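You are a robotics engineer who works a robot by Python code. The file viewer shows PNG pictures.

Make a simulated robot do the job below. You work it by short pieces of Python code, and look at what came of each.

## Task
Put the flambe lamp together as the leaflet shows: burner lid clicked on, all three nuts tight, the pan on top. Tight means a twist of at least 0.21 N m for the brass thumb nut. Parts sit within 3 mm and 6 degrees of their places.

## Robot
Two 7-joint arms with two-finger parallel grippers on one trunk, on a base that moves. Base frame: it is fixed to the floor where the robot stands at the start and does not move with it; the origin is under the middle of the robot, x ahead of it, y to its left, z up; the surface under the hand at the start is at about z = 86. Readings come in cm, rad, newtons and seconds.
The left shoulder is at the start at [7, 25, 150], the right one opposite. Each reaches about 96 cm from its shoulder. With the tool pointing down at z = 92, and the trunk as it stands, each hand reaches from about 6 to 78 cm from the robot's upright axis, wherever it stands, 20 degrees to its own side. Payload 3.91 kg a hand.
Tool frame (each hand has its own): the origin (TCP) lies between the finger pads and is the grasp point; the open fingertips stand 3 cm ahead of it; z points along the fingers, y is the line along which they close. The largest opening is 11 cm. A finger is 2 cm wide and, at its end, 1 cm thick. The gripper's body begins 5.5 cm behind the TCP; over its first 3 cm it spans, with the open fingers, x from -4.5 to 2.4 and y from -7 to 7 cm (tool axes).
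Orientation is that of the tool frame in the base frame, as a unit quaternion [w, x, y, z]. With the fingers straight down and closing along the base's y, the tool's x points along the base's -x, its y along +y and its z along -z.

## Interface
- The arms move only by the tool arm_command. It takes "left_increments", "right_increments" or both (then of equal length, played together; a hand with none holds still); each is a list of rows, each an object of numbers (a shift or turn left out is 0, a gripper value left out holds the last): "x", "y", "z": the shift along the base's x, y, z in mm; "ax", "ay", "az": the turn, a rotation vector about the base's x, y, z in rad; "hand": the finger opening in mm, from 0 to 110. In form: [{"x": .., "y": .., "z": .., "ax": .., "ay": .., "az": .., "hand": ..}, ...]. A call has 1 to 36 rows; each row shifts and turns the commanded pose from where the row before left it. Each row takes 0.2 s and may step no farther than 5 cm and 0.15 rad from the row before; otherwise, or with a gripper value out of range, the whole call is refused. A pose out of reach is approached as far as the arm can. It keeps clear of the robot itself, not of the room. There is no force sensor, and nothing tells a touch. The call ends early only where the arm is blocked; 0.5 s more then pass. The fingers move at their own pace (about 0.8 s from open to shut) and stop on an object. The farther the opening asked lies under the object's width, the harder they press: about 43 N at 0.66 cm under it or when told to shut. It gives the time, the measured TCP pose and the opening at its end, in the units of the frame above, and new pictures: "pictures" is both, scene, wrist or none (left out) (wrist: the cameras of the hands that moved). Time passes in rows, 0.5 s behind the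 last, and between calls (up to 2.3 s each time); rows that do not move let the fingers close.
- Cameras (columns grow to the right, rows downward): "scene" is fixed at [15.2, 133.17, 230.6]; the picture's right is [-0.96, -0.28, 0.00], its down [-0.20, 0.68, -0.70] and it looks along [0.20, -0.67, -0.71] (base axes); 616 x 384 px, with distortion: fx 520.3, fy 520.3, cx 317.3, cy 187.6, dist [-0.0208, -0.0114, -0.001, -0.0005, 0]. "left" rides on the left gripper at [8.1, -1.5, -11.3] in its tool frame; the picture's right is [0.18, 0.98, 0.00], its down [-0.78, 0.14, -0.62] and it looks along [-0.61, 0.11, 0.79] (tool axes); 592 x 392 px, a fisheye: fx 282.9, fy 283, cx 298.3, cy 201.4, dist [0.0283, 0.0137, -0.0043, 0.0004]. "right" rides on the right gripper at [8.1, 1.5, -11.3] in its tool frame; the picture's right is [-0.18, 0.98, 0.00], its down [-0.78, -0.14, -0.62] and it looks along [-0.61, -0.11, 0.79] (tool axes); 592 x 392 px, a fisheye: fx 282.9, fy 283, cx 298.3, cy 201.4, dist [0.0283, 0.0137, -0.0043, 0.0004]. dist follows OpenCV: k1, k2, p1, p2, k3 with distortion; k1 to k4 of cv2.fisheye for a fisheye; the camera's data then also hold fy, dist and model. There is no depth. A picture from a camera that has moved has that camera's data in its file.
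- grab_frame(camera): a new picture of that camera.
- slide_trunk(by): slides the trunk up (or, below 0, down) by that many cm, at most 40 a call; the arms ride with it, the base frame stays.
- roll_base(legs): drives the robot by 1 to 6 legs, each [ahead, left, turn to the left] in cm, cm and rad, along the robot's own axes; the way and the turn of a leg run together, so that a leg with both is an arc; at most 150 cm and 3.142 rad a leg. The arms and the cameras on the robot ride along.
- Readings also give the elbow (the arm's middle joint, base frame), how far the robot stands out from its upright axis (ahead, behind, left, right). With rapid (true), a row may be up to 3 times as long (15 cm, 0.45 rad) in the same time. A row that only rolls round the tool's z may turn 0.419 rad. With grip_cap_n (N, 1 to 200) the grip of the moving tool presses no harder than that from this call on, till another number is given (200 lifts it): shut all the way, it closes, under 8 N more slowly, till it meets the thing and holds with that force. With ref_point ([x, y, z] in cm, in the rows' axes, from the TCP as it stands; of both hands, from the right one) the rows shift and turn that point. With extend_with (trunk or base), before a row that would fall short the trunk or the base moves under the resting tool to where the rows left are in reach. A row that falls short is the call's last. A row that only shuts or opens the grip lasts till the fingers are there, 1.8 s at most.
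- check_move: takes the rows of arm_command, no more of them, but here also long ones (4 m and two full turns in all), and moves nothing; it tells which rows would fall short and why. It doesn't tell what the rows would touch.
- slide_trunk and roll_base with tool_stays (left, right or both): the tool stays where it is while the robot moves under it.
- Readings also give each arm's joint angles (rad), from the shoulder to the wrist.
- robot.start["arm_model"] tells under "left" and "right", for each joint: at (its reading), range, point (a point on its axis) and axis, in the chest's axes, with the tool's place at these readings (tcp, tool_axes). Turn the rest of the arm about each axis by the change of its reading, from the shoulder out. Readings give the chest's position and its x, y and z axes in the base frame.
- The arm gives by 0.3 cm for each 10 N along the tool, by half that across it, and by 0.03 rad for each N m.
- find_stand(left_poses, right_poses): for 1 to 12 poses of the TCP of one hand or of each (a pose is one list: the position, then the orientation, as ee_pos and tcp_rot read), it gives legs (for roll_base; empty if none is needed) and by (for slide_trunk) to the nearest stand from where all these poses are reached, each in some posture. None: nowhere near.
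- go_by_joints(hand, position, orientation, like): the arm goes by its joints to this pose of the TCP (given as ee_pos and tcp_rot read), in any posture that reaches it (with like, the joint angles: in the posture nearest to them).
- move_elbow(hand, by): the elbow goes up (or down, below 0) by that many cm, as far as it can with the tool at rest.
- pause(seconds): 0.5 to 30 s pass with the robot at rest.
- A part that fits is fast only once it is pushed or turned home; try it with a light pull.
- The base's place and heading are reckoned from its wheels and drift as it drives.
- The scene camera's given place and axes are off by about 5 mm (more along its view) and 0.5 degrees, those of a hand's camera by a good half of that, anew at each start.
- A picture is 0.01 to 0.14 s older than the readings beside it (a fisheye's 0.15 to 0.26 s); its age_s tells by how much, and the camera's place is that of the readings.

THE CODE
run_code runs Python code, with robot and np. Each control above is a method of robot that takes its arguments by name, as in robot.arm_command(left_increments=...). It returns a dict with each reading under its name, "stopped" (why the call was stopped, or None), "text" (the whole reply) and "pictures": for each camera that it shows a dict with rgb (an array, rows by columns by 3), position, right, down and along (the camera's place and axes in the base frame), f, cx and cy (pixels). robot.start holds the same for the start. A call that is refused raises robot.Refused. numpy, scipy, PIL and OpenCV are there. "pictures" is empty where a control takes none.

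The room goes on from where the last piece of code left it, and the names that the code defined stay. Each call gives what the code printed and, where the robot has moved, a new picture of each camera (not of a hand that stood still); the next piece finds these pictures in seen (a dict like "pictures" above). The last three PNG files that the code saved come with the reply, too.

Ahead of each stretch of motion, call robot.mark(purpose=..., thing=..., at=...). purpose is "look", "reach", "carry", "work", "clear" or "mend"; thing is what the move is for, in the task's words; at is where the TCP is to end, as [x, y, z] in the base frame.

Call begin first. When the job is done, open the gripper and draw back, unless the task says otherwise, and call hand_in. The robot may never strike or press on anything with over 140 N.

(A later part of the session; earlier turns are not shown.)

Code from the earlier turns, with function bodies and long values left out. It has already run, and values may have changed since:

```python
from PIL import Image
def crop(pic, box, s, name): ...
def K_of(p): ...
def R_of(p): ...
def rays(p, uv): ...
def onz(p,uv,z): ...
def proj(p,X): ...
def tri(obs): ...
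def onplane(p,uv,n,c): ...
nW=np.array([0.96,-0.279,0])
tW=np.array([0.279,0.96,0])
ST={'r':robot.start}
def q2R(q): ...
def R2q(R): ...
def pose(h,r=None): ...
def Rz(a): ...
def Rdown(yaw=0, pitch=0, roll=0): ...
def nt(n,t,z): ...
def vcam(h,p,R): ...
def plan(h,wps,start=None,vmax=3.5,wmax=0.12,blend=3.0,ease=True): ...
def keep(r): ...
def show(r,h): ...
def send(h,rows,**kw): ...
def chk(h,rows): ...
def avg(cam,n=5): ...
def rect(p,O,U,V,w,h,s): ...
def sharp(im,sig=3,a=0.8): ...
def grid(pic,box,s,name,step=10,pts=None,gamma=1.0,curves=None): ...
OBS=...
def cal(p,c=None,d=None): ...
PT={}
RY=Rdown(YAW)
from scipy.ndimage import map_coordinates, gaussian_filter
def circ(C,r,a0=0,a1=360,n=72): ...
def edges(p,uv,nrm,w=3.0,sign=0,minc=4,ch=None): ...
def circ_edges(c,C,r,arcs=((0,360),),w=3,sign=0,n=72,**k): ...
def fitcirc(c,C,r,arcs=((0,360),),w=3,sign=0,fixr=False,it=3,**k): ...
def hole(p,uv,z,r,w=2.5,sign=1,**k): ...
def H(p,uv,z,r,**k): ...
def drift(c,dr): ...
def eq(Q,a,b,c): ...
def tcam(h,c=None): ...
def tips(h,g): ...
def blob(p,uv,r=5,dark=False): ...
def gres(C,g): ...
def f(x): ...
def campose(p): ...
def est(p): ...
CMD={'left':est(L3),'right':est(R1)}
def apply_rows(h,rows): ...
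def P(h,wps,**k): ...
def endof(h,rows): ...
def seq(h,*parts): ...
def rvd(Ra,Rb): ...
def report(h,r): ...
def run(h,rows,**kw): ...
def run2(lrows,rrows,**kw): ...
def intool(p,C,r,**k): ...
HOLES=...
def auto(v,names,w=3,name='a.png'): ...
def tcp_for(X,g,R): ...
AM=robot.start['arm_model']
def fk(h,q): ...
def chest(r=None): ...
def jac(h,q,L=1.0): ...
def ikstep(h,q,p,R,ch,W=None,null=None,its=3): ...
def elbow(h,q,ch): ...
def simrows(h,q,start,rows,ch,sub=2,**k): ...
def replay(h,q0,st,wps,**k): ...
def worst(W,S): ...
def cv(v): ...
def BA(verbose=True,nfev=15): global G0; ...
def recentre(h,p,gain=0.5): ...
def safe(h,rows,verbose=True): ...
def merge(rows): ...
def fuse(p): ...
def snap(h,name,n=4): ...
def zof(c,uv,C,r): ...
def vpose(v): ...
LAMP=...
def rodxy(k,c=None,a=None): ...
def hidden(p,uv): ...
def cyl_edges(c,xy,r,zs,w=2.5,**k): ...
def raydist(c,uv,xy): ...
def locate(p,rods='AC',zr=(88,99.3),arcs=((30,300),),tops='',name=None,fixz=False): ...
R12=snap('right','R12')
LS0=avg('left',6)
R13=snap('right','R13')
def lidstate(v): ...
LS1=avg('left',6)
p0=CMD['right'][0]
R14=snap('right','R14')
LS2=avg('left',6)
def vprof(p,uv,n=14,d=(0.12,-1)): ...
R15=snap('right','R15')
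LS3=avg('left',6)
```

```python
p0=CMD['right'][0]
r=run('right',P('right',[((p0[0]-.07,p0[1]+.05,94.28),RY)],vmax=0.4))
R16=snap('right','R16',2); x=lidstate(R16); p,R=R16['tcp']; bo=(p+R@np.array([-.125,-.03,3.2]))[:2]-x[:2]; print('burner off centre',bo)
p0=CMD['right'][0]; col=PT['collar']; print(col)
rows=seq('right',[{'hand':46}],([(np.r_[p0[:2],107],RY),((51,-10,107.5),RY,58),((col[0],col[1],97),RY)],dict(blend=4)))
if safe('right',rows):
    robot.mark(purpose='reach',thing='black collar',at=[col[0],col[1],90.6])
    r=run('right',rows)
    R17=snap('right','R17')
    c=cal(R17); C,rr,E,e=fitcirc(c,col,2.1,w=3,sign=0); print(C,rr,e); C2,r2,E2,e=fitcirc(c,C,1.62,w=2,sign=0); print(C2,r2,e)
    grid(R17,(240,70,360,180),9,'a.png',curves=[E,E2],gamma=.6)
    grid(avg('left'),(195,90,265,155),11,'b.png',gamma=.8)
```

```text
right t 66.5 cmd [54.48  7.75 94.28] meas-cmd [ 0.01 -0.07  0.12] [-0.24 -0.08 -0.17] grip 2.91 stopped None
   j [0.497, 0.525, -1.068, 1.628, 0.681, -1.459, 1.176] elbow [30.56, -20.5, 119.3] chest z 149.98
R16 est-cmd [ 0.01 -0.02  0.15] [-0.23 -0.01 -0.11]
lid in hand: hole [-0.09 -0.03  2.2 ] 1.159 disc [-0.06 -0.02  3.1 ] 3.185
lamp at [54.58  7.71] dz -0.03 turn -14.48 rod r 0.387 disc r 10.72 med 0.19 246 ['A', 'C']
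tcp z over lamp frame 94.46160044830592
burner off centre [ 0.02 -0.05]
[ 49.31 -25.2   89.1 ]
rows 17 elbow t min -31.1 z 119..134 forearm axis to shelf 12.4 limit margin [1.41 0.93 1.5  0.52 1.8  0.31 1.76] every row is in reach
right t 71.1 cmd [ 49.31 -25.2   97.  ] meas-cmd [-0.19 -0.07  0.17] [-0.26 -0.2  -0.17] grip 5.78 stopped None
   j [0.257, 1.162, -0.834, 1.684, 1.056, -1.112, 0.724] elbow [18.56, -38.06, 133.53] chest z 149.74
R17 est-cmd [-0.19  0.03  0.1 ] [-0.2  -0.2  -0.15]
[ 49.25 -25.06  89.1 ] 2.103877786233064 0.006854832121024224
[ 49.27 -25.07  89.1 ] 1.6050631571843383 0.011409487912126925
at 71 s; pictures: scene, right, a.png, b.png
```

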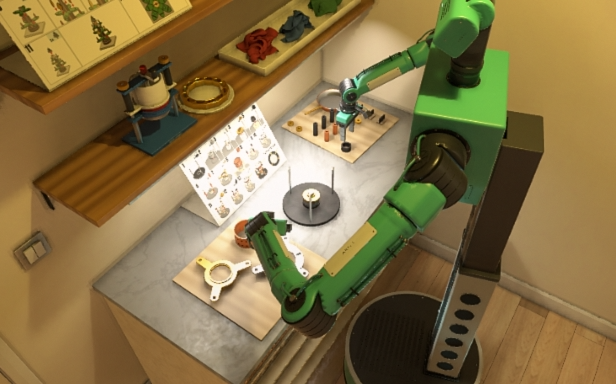

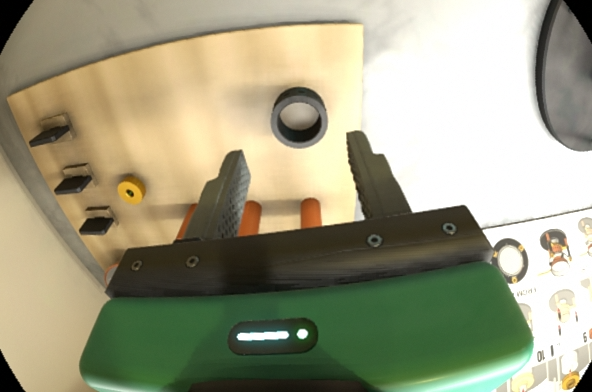

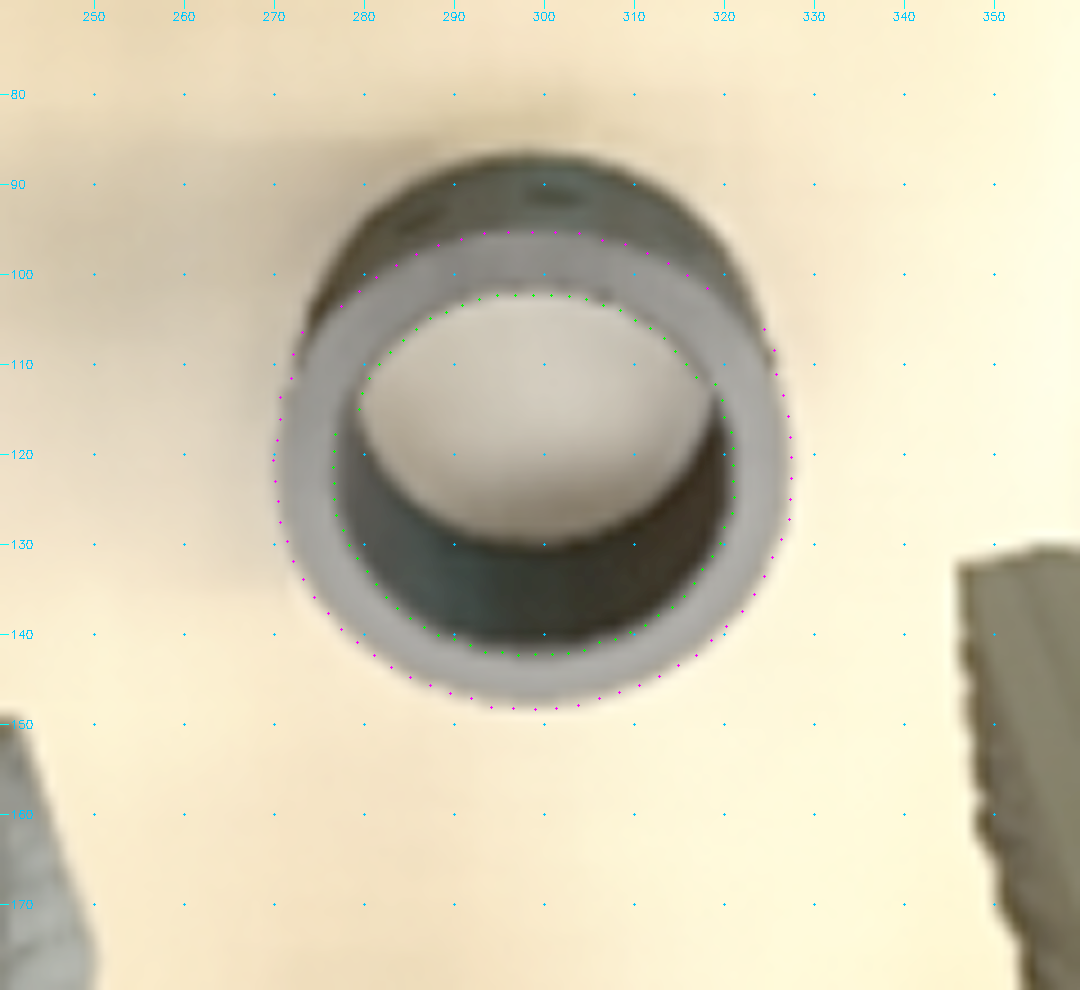

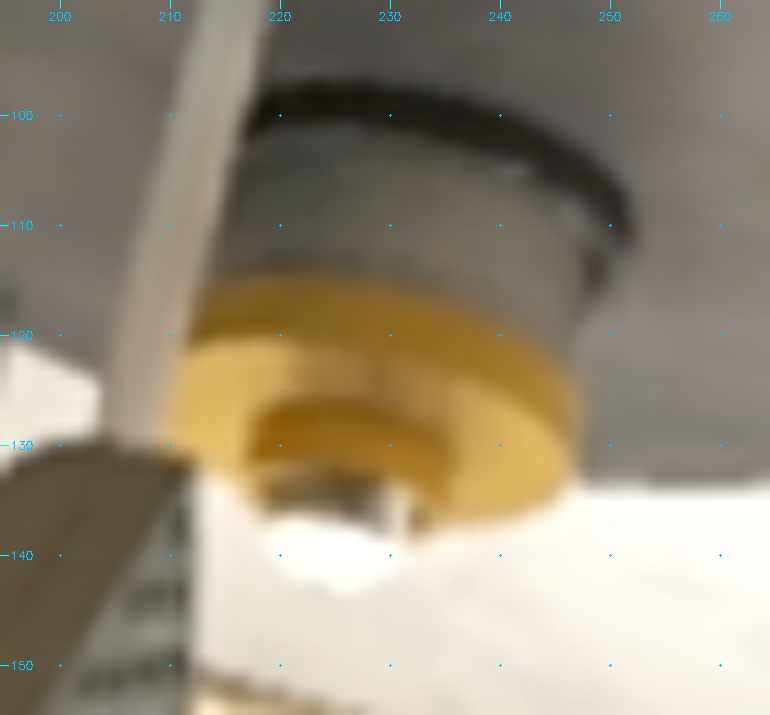

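```python
def goto_rel(h,v,target,R=None):
    """commanded position that brings the tool, as seen in view v, to the target"""
    return CMD[h][0]+(np.array(target)-v['tcp'][0])
CMD['right']=(R17['tcp'][0].copy(),CMD['right'][1])
r=run('right',seq('right',([((C[0],C[1],90.2),RY,54)],dict(vmax=2.2)),[{'x':0},{'hand':0},{'x':0}]),grip_cap_n=7.5)
R18=snap('right','R18')
p,R=R18['tcp']; g=R.T@(C-p); print('expected',g)
Cg,rr,E,e=intool(R18,g,1.605,w=4,sign=0); print(Cg,rr,e)
C2,rr,E2,e=intool(R18,g+[0,0,2.5],2.1,w=4,sign=1,arcs=((-60,60),),fixr=True); print(C2,rr,e)
grid(R18,(230,90,370,220),7,'a.png',curves=[E,E2],gamma=.6)
```

```text
right t 74.0 cmd [ 49.25 -25.06  90.2 ] meas-cmd [ 0.02 -0.01 -0.02] [-0.21  0.14 -0.06] grip 4.02 stopped None
   j [0.246, 1.033, -0.866, 1.504, 0.995, -1.038, 0.663] elbow [19.47, -35.49, 129.01] chest z 149.74
R18 est-cmd [ 0.04  0.02 -0.11] [-0.24  0.13 -0.06]
expected [ 0.04 -0.02  0.99]
[-0.06 -0.02  0.99] 1.6223528521196011 0.011725428060204823
[-0.08 -0.03  3.49] 2.1 0.006059219534676696
at 74 s; pictures: scene, right, a.png
```

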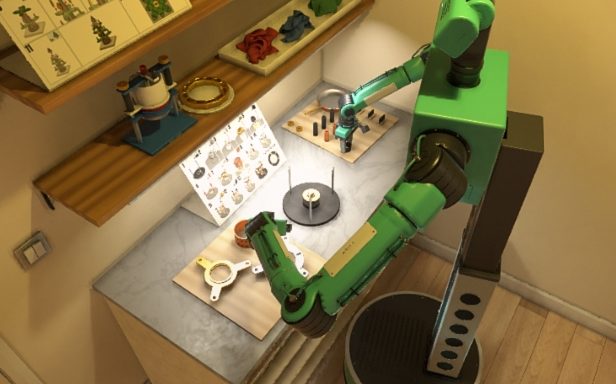

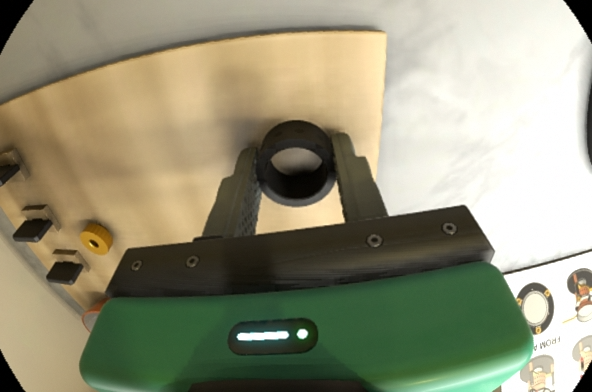

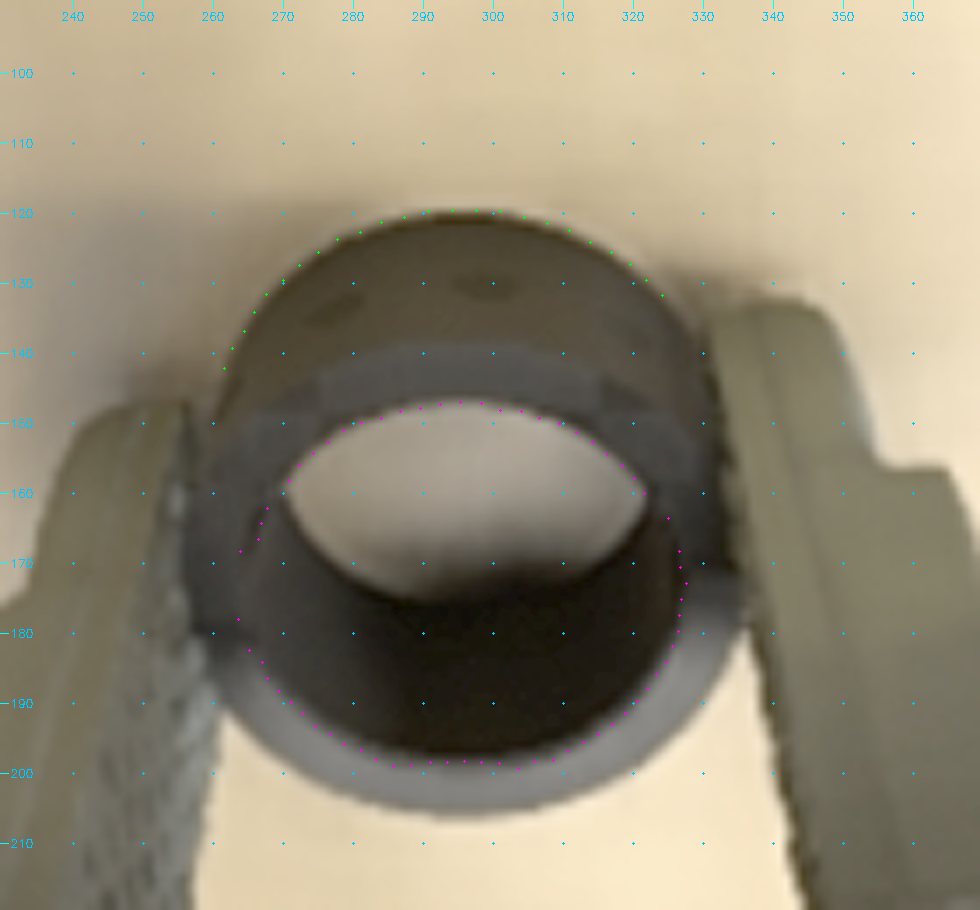

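```python
GC=np.array([-0.07,-0.02,3.55]); LAMP['c']=np.array([54.6,7.76])
p0=CMD['right'][0]; tg=tcp_for(np.r_[LAMP['c']+bo,92.7],GC,RY)
rows=P('right',[(p0+[0,0,9],RY),((51.5,-8,107.5),RY),(np.r_[tg[:2],107.5],RY),(tg,RY)],blend=4)
if safe('right',rows):
    robot.mark(purpose='carry',thing='black collar',at=[tg[0],tg[1],94.8])
    r=run('right',rows)
    R19=snap('right','R19')
    Cg,rr,E,e=intool(R19,Cg,1.615,w=3,sign=0); print(Cg,rr,e)
    x=locate(R19,tops='AC'); p,R=R19['tcp']; cb=p+R@GC; print('collar bottom',cb,'boss',x[:2]+bo)
    C,rr,E2,e=fitcirc(cal(R19),np.r_[x[:2]+bo,91.22+x[2]],3.19,arcs=((90,240),),w=3,sign=0); print('lid',C,rr,e)
    grid(R19,(230,80,370,220),7,'a.png',curves=[E,E2],gamma=.8)
```

```text
rows 18 elbow t min -31.2 z 119..134 forearm axis to shelf 12.4 limit margin [1.4  0.93 1.52 0.53 1.8  0.3  1.76] every row is in reach
right t 78.6 cmd [54.56  7.75 96.25] meas-cmd [0.15 0.09 0.01] [-0.34  0.04 -0.17] grip 4.02 stopped None
   j [0.515, 0.534, -1.058, 1.667, 0.7, -1.503, 1.189] elbow [31.03, -20.59, 119.55] chest z 149.93
R19 est-cmd [ 0.13  0.11 -0.03] [-0.35  0.1  -0.13]
[-0.05 -0.02  0.99] 1.6230268696011168 0.014029444538736446
lamp at [54.57  7.69] dz 0.03 turn -14.58 rod r 0.386 disc r 10.69 med 0.22 239 ['A', 'C']
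collar bottom [54.75  7.8  92.67] boss [54.59  7.64]
lid [54.55  7.66 91.25] 3.1773496004852015 0.008614585457480617
at 79 s; pictures: scene, right, a.png
```

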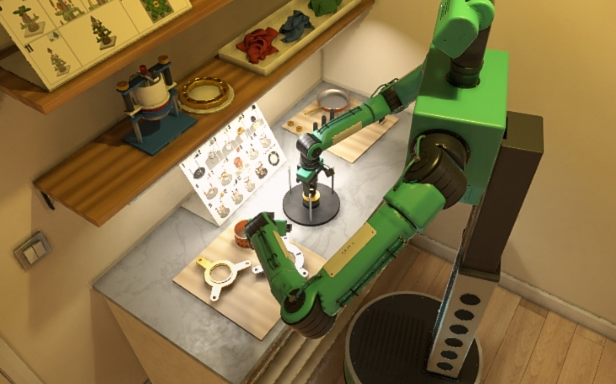

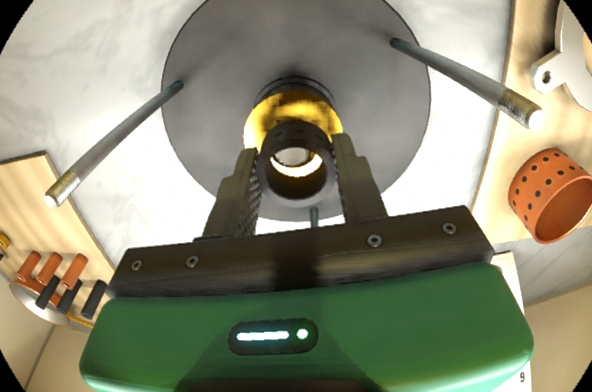

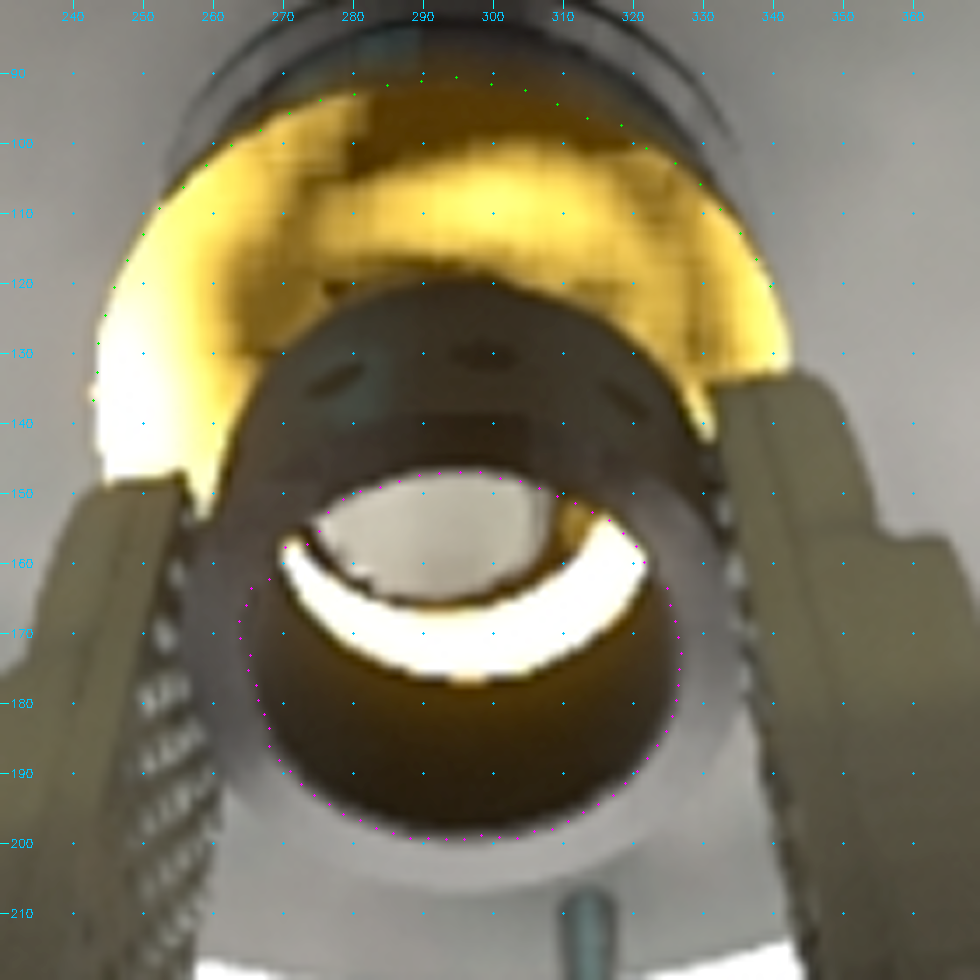

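```python
p0=CMD['right'][0]+[-0.18,-0.15,0]
r=run('right',P('right',[(p0+[0,0,-0.15],RY)])+[{'x':0}]+plan('right',[((0,0,-1.35),RY)],start=(np.zeros(3),RY),vmax=.45))
R20=snap('right','R20')
Cg,rr,E,e=intool(R20,Cg,1.615,w=3,sign=0); print(Cg,rr,e)
x=locate(R20,tops='AC'); p,R=R20['tcp']; cb=p+R@GC; print('collar bottom',cb-[0,0,x[2]],'boss',x[:2]+bo)
a=grid(R20,(230,80,370,220),5,None,curves=[E],gamma=.8); b=grid(avg('left'),(195,90,265,160),10,None,gamma=.8)
Image.fromarray(np.concatenate([a,b],1)).save('a.png')
```

```text
right t 80.4 cmd [54.38  7.6  94.75] meas-cmd [0.06 0.01 0.03] [-0.23  0.03 -0.06] grip 4.02 stopped None
   j [0.501, 0.529, -1.063, 1.637, 0.688, -1.471, 1.176] elbow [30.43, -20.48, 119.43] chest z 149.92
R20 est-cmd [0.09 0.08 0.01] [-0.25  0.09 -0.1 ]
[-0.09 -0.01  0.99] 1.5931764937550221 0.017260495900478068
lamp at [54.5   7.83] dz -0.01 turn -14.59 rod r 0.387 disc r 10.68 med 0.23 239 ['A', 'C']
collar bottom [54.53  7.63 91.22] boss [54.52  7.78]
at 80 s; pictures: scene, right, a.png
```

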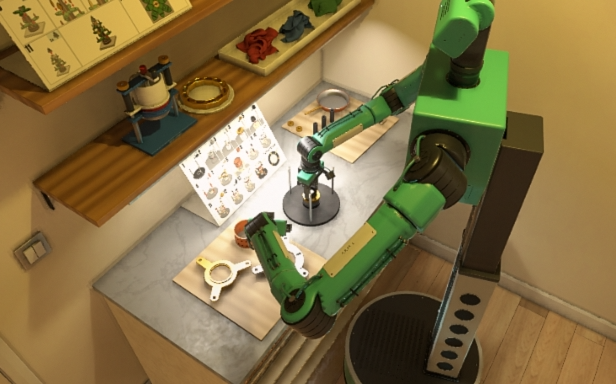

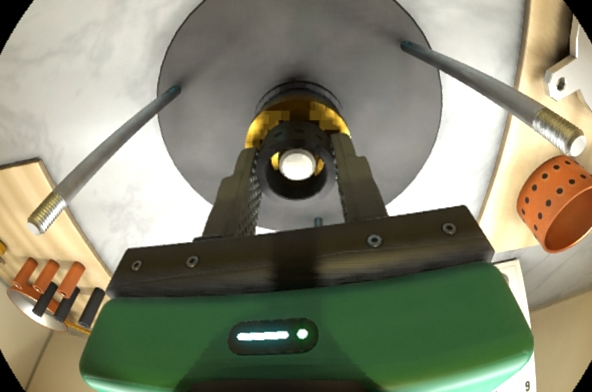

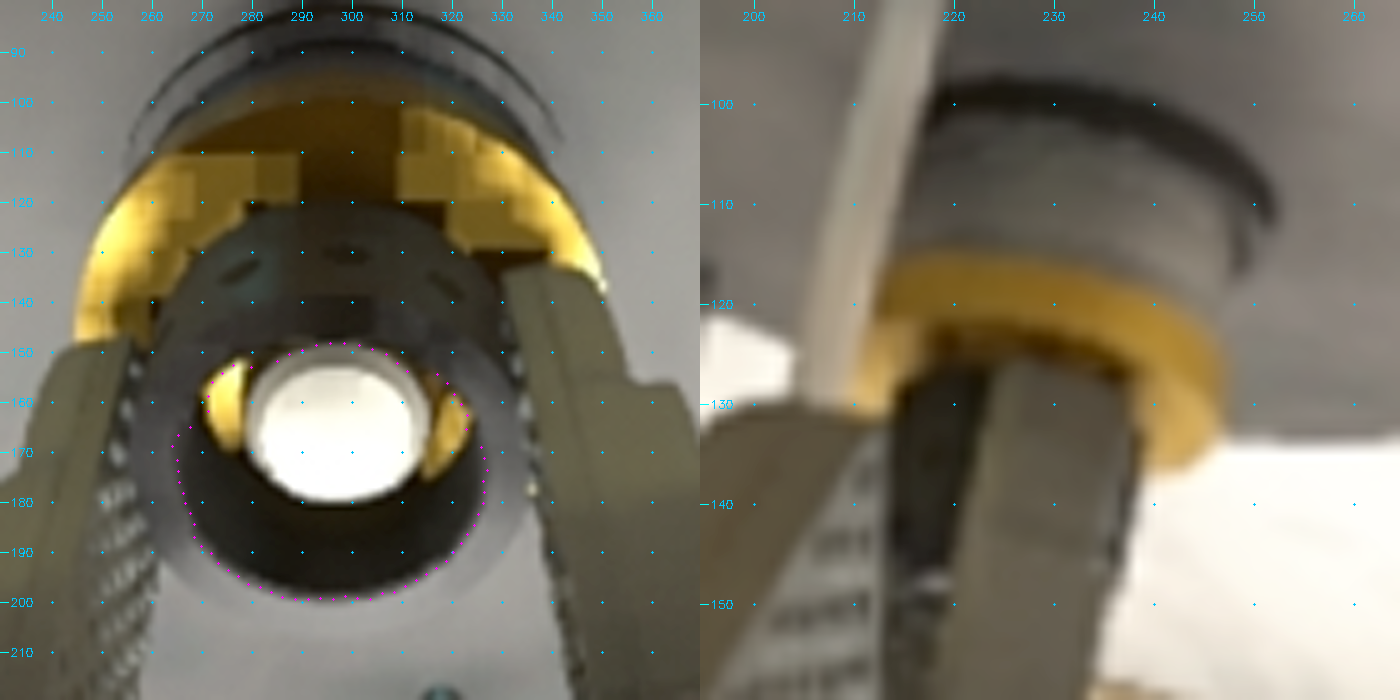

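```python
def trial(h,rows):
    ch=chest(); q0=ST['r'][h+'_joint angles']; qs=np.array(simrows(h,q0,(ch[0]+ch[1]@fk(h,q0)[0],CMD[h][1]),rows,ch,sub=1))
    E=np.array([elbow(h,q,ch) for q in qs]); rg=np.array(AM[h]['range']); W=np.array([ch[0]+ch[1]@fk(h,q)[2][5] for q in qs])
    s=np.linspace(0,1,12)[:,None,None]; F=(E*(1-s)+W*s).reshape(-1,3); shelf=np.hypot(np.maximum(63.0-F@nW,0),np.maximum(130.5-F[:,2],0)).min()
    print('  margin',np.minimum(qs-rg[:,0],rg[:,1]-qs).min(0),'elbow t %.1f z %.0f..%.0f shelf %.1f'%((E@tW).min(),E[:,2].min(),E[:,2].max(),shelf),'end',qs[-1])
p0=CMD['right'][0]
for yaw in(-80,-95,-106,74,120):
    Rs=Rdown(yaw,-28); print(yaw); wps=[(np.r_[p0[:2],107],RY),((52,-12,107),Rdown((yaw-15)/2,-14))]
    for cu,k in(('cu3','B'),('cu2','A'),('cu1','C')):
        a=PT[cu][:2]; b=rodxy(k)
        wps+=[(np.r_[a,100],Rs),(np.r_[a,92],Rs),(np.r_[a,104],Rs),(np.r_[b,109],Rs),(np.r_[b,93],Rs),(np.r_[b,107],Rs)]
    trial('right',P('right',wps,vmax=4.5))
```

```text
-80
  margin [1.34 0.84 1.52 0.52 1.28 0.3  0.71] elbow t -28.9 z 116..131 shelf 4.8 end [ 0.25  0.86 -0.65  1.99  1.25 -1.35  2.09]
-95
  margin [1.27 0.86 1.52 0.46 1.25 0.3  0.44] elbow t -29.5 z 115..131 shelf 5.2 end [ 0.18  0.88 -0.62  2.05  1.15 -1.24  2.36]
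-106
  margin [1.23 0.85 1.52 0.41 1.23 0.3  0.25] elbow t -30.2 z 115..131 shelf 6.0 end [ 0.13  0.89 -0.6   2.09  1.05 -1.18  2.57]
74
  margin [ 1.67  0.6   1.17  0.56  1.76 -0.14  1.76] elbow t -29.3 z 120..137 shelf 6.0 end [ 0.73  0.64 -1.28  1.93  0.83 -2.05 -0.1 ]
120
  margin [ 1.67  0.67  1.05  0.38  1.83 -0.01  1.62] elbow t -32.6 z 120..142 shelf 9.6 end [ 0.74  0.72 -1.42  2.11  0.5  -1.88 -0.78]
at 80 s; pictures: none, as the robot has not moved
```

```python
RS=Rdown(-100,-28); GP=np.array([0,0,1.6])
p0=CMD['right'][0]
robot.mark(purpose='work',thing='black collar',at=[p0[0],p0[1],94.6])
r=run('right',[{'z':-1.5},{'z':-1.0}]); 
CMD['right']=(CMD['right'][0]+[0.04,0.05,0],CMD['right'][1])
p0=CMD['right'][0]
gp=tcp_for(PT['cu1']-[0,0,1.3],GP,RS); print(PT['cu1'],gp)
rows=seq('right',[{'z':2.5,'hand':56}],([(np.r_[p0[:2],107.5],RY),((54,-8,108),Rdown(-50,-10),38),(gp+[0,0,9],RS),(gp+[0,0,3],RS)],dict(blend=3.5)))
if safe('right',rows):
    robot.mark(purpose='reach',thing='copper sleeve',at=list(gp))
    r=run('right',rows)
    R21=snap('right','R21')
    o=auto('R21',['cu1','cu2','bk1','bk2'],w=4,name='b.png')
    grid(R21,(200,60,400,240),5,'a.png',gamma=.8)
    grid(avg('left'),(195,90,265,160),10,'c.png',gamma=.8)
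```

```text
right t 80.9 cmd [54.38  7.6  94.5 ] meas-cmd [ 0.12 -0.01  0.11] [-0.45  0.06 -0.06] grip 4.02 stopped None
   j [0.499, 0.527, -1.065, 1.634, 0.686, -1.468, 1.175] elbow [30.43, -20.48, 119.43] chest z 149.93
[ 58.49 -28.33  91.76] [ 58.36 -29.07  91.88]
rows 21 elbow t min -26.5 z 119..127 forearm axis to shelf 6.8 limit margin [1.39 0.93 1.5  0.61 1.4  0.29 1.44] every row is in reach
at 81 s; pictures: scene
```

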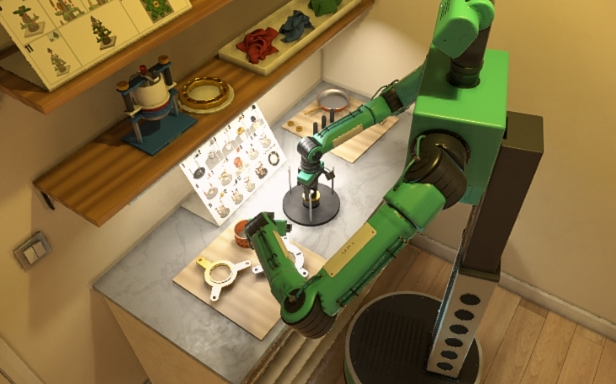

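```python
rows=seq('right',[{'hand':56}],([(np.r_[p0[:2],107],RY),((52.5,-8,106.5),Rdown(-45,-8),38),(gp+[-0.5,1,8],RS),(gp+[0,0,3],RS)],dict(blend=3.5)))
if safe('right',rows):
    robot.mark(purpose='reach',thing='copper sleeve',at=list(gp))
    r=run('right',rows)
    R21=snap('right','R21')
    o=auto('R21',['cu1','cu2','bk1','bk2'],w=4,name='b.png')
    grid(R21,(200,60,400,240),5,'a.png',gamma=.8)
    grid(avg('left'),(195,90,265,160),10,'c.png',gamma=.8)
```

```text
rows 21 elbow t min -26.8 z 119..127 forearm axis to shelf 8.7 limit margin [1.38 0.93 1.5  0.6  1.39 0.3  1.44] every row is in reach
right t 86.1 cmd [ 58.36 -29.07  94.88] meas-cmd [ 0.15 -0.08  0.02] [0.06 0.48 0.34] grip 3.87 stopped None
   j [0.291, 0.836, -0.375, 1.068, 1.442, -1.293, 1.443] elbow [22.6, -31.06, 124.41] chest z 149.96
R21 est-cmd [ 0.13 -0.02 -0.08] [-0.03  0.47  0.28]
cu1 ok [295.44 164.12] shift [-0.02  0.15] r 0.500 e 0.011 72
cu2 failed
bk1 ok [401.63 173.26] shift [-0.02  0.12] r 0.512 e 0.007 72
bk2 BAD [394.58 268.3 ] shift [0.34 0.11] r 0.619 e 0.021 36
at 86 s; pictures: scene, right, b.png, a.png, c.png
```

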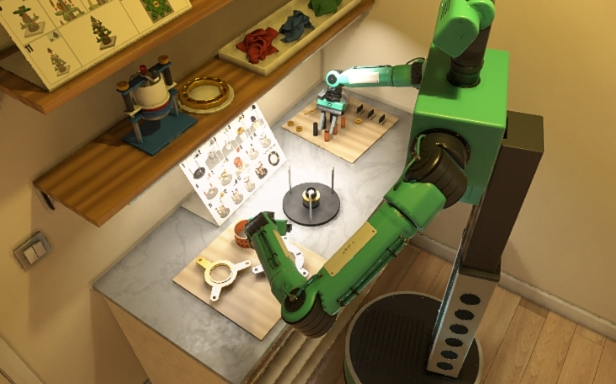

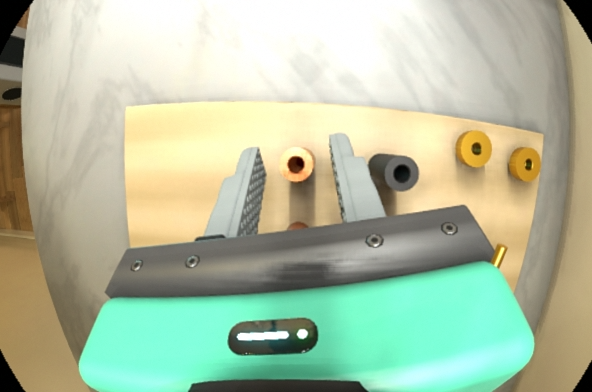

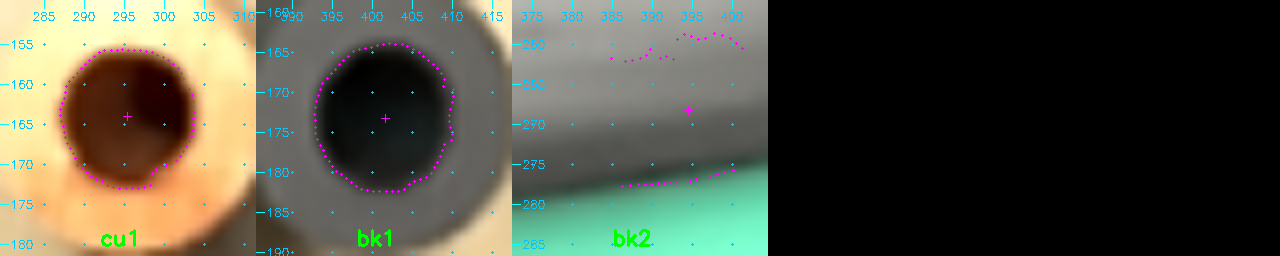

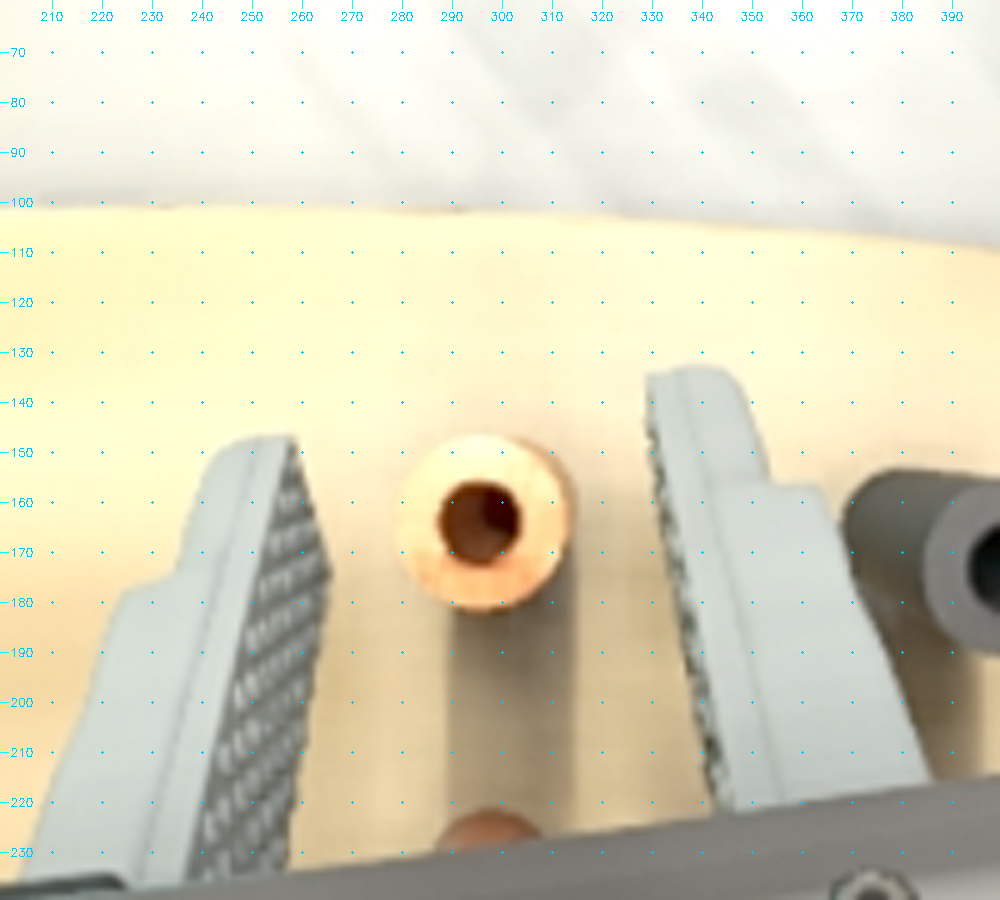

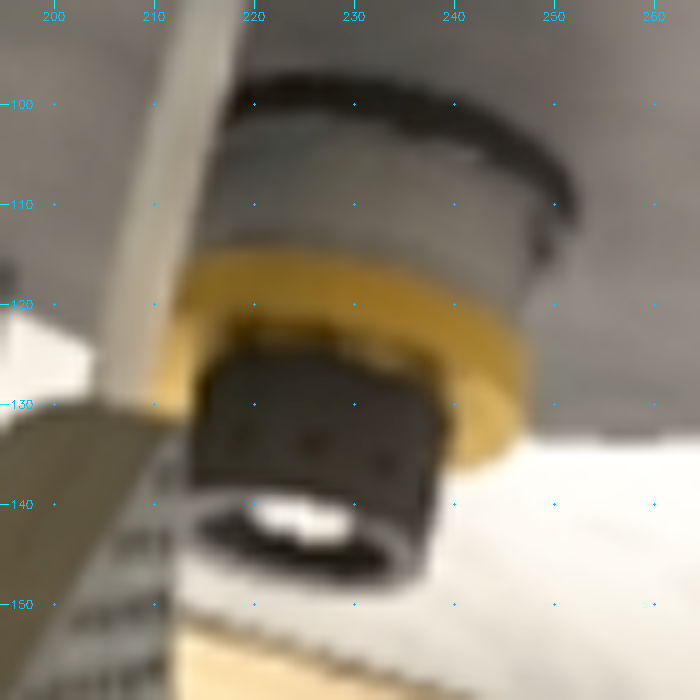

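```python
for k in('cu1','cu2','cu3','bk1','bk2','bk3'): HOLES[k]=(.5,1)
OBS['R21']=dict(o); OBS['R21'].update(auto('R21',['nut1','nut2'],w=4,name=None))
def top_in_hand(v,ztop,guess,r=.5,sign=1,w=5):
    C,rr,E,e=fitcirc(cal(v),np.r_[guess[:2],ztop],r,w=w,sign=sign); p,R=v['tcp']
    return C,R.T@(C-p),rr,e,E
C=onz(cal(R21),o['cu1'],PT['cu1'][2]); CMD['right']=(R21['tcp'][0].copy(),CMD['right'][1])
gp=tcp_for(C-[0,0,1.3],GP,R21['tcp'][1])
r=run('right',seq('right',([(gp,RS,32)],dict(vmax=1.5)),[{'x':0},{'hand':0},{'x':0}]),grip_cap_n=7.5)
R22=snap('right','R22')
C2,g,rr,e,E=top_in_hand(R22,PT['cu1'][2],C); print(C,C2,g,rr,e)
grid(R22,(250,120,350,210),10,'a.png',curves=[E],gamma=.7)
```

```text
nut1 ok [476.14 148.37] shift [0.01 0.18] r 0.470 e 0.016 72
nut2 ok [527.82 164.11] shift [0.05 0.17] r 0.447 e 0.029 72
right t 88.9 cmd [ 58.36 -28.92  91.88] meas-cmd [0.   0.1  0.11] [-0.06  0.1   0.24] grip 1.94 stopped None
   j [0.305, 0.791, -0.386, 0.981, 1.428, -1.262, 1.381] elbow [23.19, -29.48, 123.32] chest z 149.96
R22 est-cmd [-0.04 -0.01  0.03] [-0.03  0.15  0.25]
[ 58.47 -28.18  91.76] [ 58.41 -28.25  91.76] [ 0.53 -0.02  0.45] 0.5136654977332209 0.006453161588163114
at 89 s; pictures: scene, right, a.png
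```

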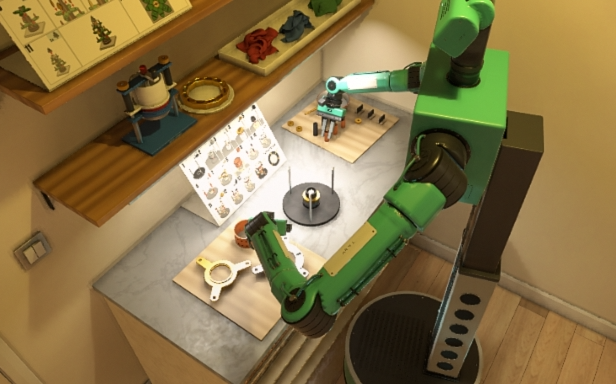

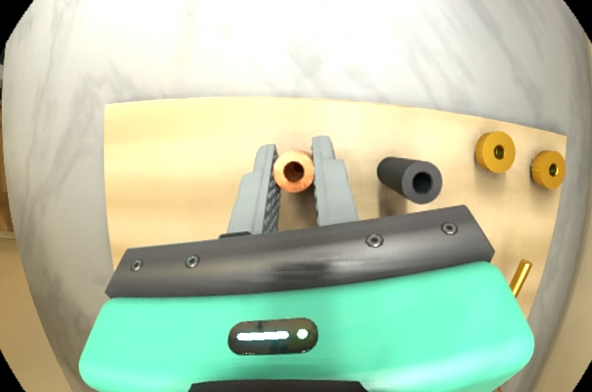

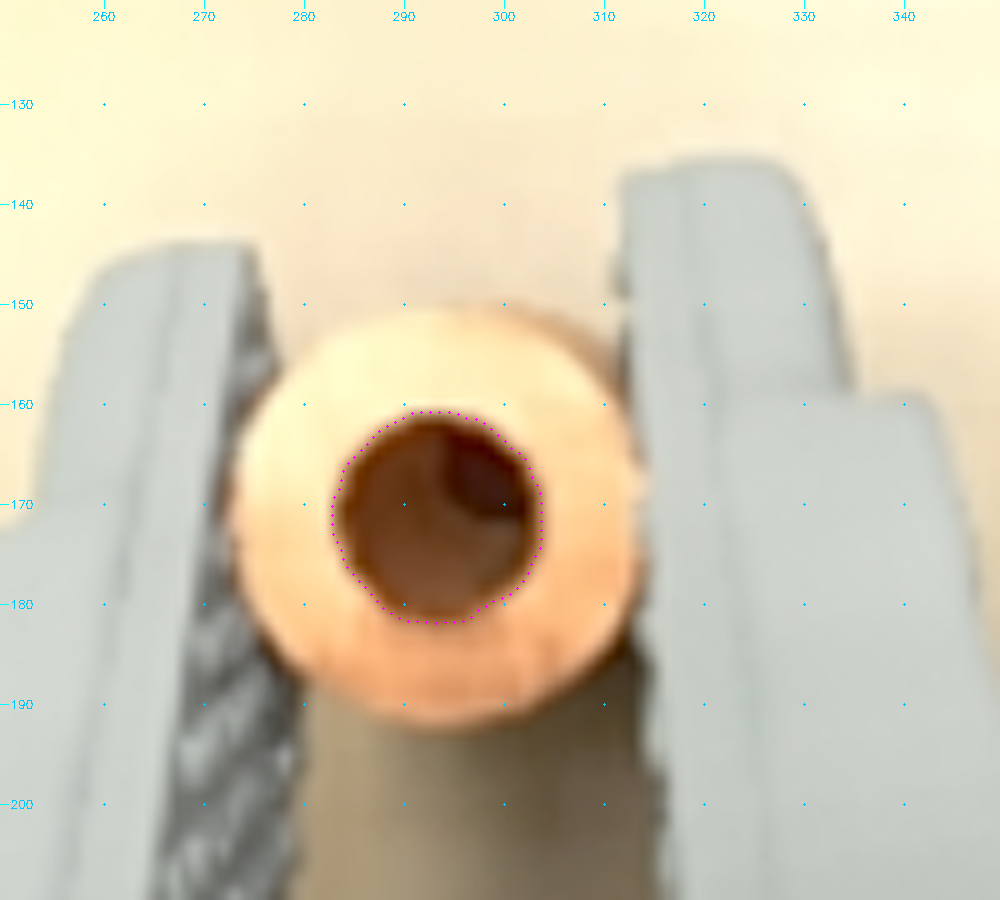

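```python
def sleeve_model(v,g,L):
    p,R=v['tcp']; d=R.T@np.array([0,0,-1.]); d[1]=0; d/=np.linalg.norm(d); return g+L*d
GT=g.copy(); GB=sleeve_model(R22,g,5.15); print(GB)
p0=CMD['right'][0]; tg=tcp_for(np.r_[rodxy('A'),102.0],GB,RS)
rows=P('right',[(p0+[0,0,8.5],RS),((53,-8,109),RS),(tg+[0,-2,2],RS),(tg,RS)],blend=4)
if safe('right',rows):
    robot.mark(purpose='carry',thing='copper sleeve',at=[tg[0],tg[1],92.5])
    r=run('right',rows)
    R23=snap('right','R23'); p,R=R23['tcp']
    C2,g,rr,e,E=top_in_hand(R23,(p+R@GT)[2],p+R@GT); print('top in hand',g,GT,rr,e)
    x=locate(R23,rods='BC',tops='BC',arcs=((0,360),),name='b.png'); print('bottom',p+R@GB,'rod',rodxy('A',x[:2],x[3]))
    grid(R23,(250,120,350,210),10,'a.png',curves=[E,proj(cal(R23),circ(p+R@GB,.5)),proj(cal(R23),circ(np.r_[rodxy('A',x[:2],x[3]),101.38],.31))],gamma=.7)
```

```text
[-1.88 -0.02  5.  ]
rows 18 elbow t min -28.0 z 116..127 forearm axis to shelf 9.2 limit margin [1.27 0.88 1.84 0.49 1.39 0.57 0.39] every row is in reach
right t 93.5 cmd [ 52.07  15.91 107.29] meas-cmd [-0.03 -0.07  0.17] [-0.15  0.16  0.34] grip 1.94 stopped None
   j [0.318, 0.485, -0.733, 1.963, 0.843, -1.417, 2.606] elbow [25.51, -19.0, 116.17] chest z 150.06
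R23 est-cmd [-0.05 -0.01  0.1 ] [-0.11  0.22  0.3 ]
top in hand [ 0.54 -0.02  0.45] [ 0.53 -0.02  0.45] 0.5215810318581148 0.004720407799332138
lamp at [54.56  7.71] dz 0.00 turn -14.62 rod r 0.385 disc r 10.72 med 0.2 65 []
bottom [ 52.09  16.57 102.09] rod [52.13 16.55]
at 94 s; pictures: scene, right, b.png, a.png
```

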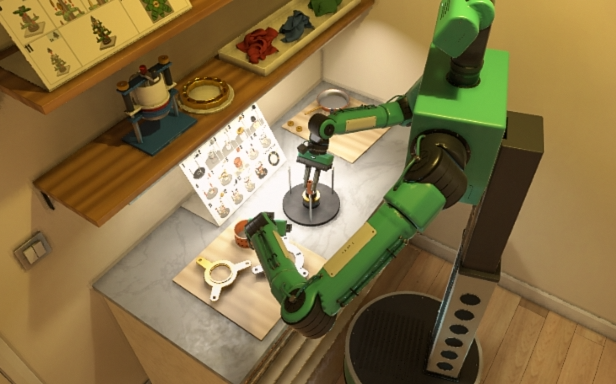

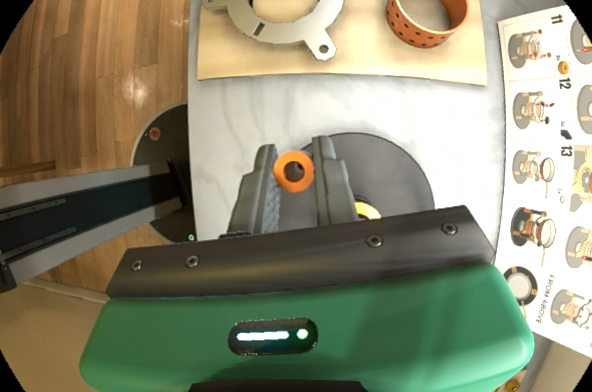

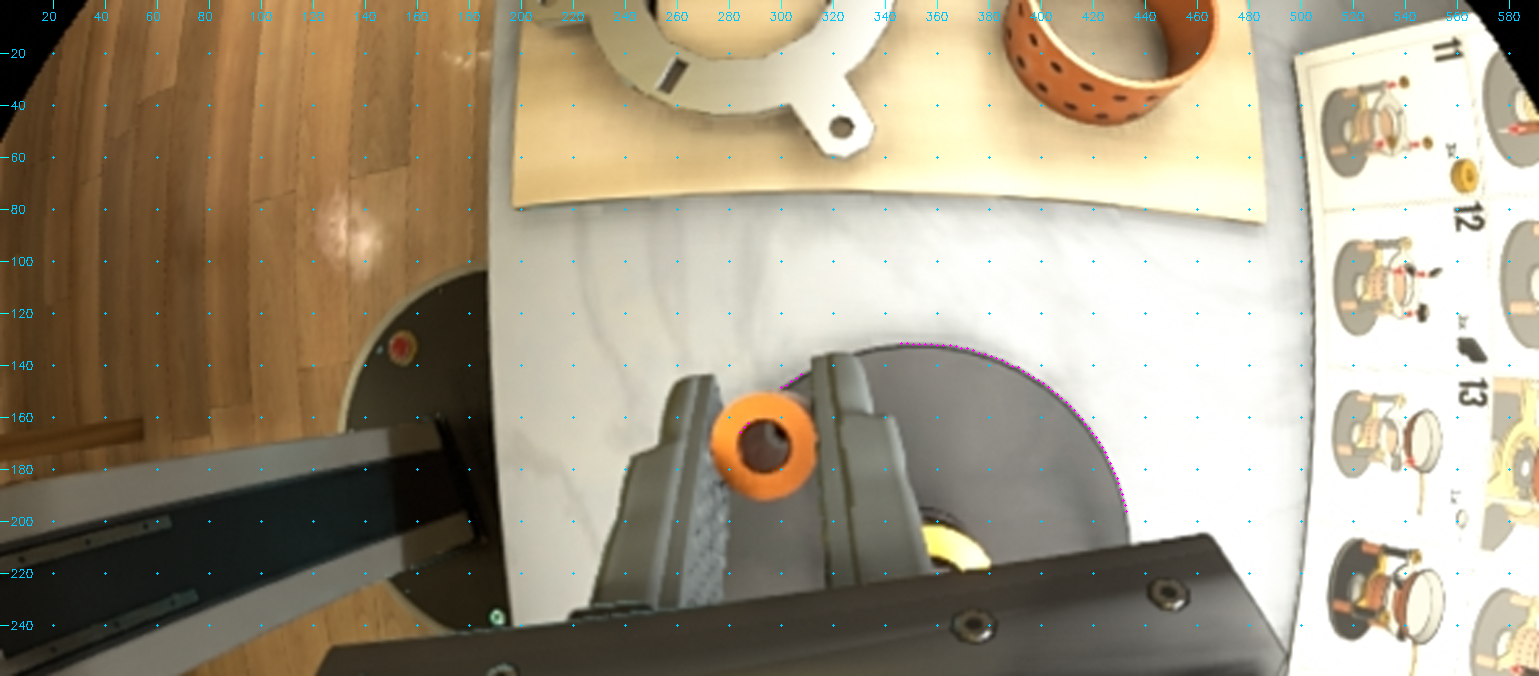

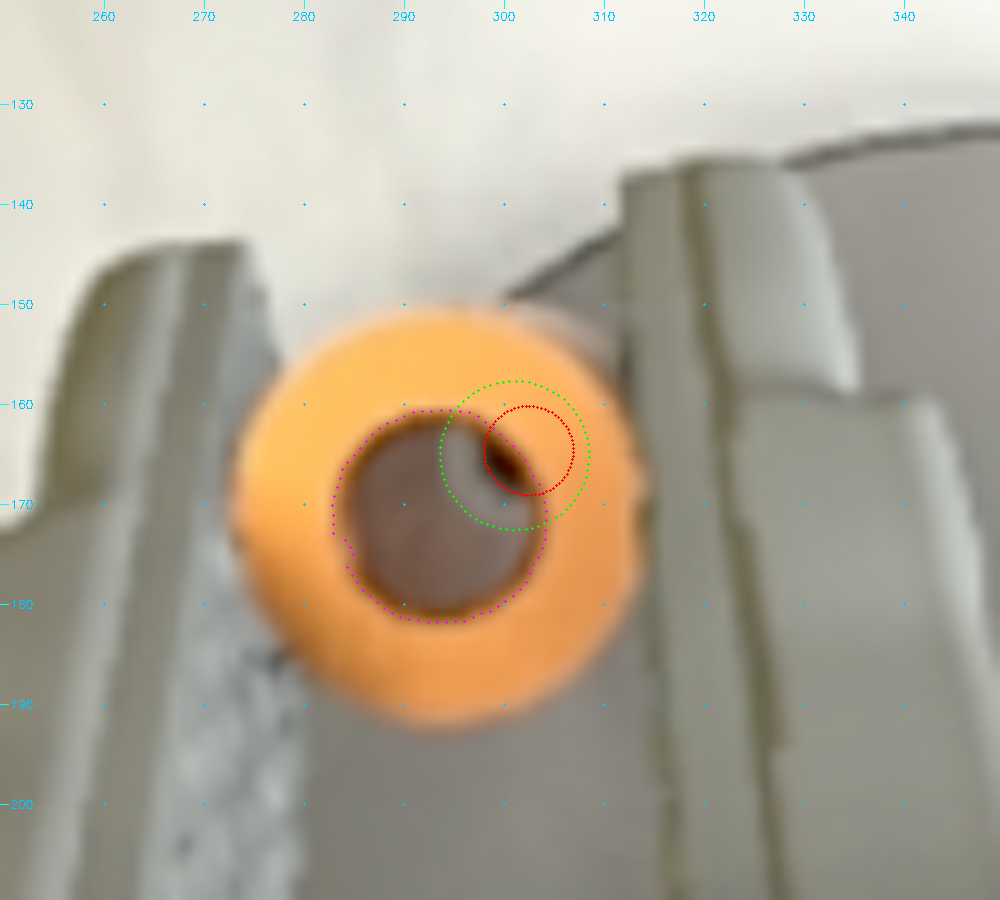

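```python
def thread(h,dxy,depth=1.8):
    p0=CMD[h][0]+[dxy[0],dxy[1],0]; Rc=CMD[h][1]
    return run(h,P(h,[(p0+[0,0,-0.15],Rc),(p0+[0,0,-depth],Rc)],vmax=0.6,blend=0))
r=thread('right',(0.04,-0.02))
R24=snap('right','R24',2); p,R=R24['tcp']
C2,g,rr,e,E=top_in_hand(R24,(p+R@GT)[2],p+R@GT); print('top in hand',g,GT,rr,e)
off=R23['tcp'][0]-R23['cmd'][0]
if p[2]-CMD['right'][0][2]-off[2]<0.3 and np.linalg.norm(g-GT)<0.08:
    zt=87.25-(R@GB)[2]; p0=CMD['right'][0]
    r=run('right',P('right',[(np.r_[p0[:2],zt-0.1],RS)],vmax=1.8))
    R25=snap('right','R25'); p,R=R25['tcp']
    C2,g,rr,e,E=top_in_hand(R25,(p+R@GT)[2],p+R@GT); print('bottom',p+R@GB)
    grid(avg('left'),(160,40,320,200),6,'a.png',gamma=.8)
```

```text
right t 94.8 cmd [ 52.11  15.89 105.49] meas-cmd [-0.02 -0.12  0.17] [0.03 0.17 0.26] grip 1.94 stopped None
   j [0.3, 0.483, -0.738, 1.93, 0.833, -1.382, 2.58] elbow [24.93, -19.18, 115.83] chest z 150.06
R24 est-cmd [-0.1   0.01  0.14] [0.01 0.23 0.25]
top in hand [ 0.54 -0.02  0.45] [ 0.53 -0.02  0.45] 0.5175771805127997 0.00608957151178835
right t 96.9 cmd [52.11 15.89 92.44] meas-cmd [-0.12 -0.    0.09] [0.03 0.17 0.26] grip 1.94 stopped None
   j [0.229, 0.426, -0.798, 1.623, 0.789, -1.114, 2.393] elbow [22.48, -17.17, 114.12] chest z 150.05
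R25 est-cmd [-0.07  0.04 -0.01] [-0.04  0.17  0.28]
bottom [52.12 16.61 87.14]
at 97 s; pictures: scene, right, a.png
```

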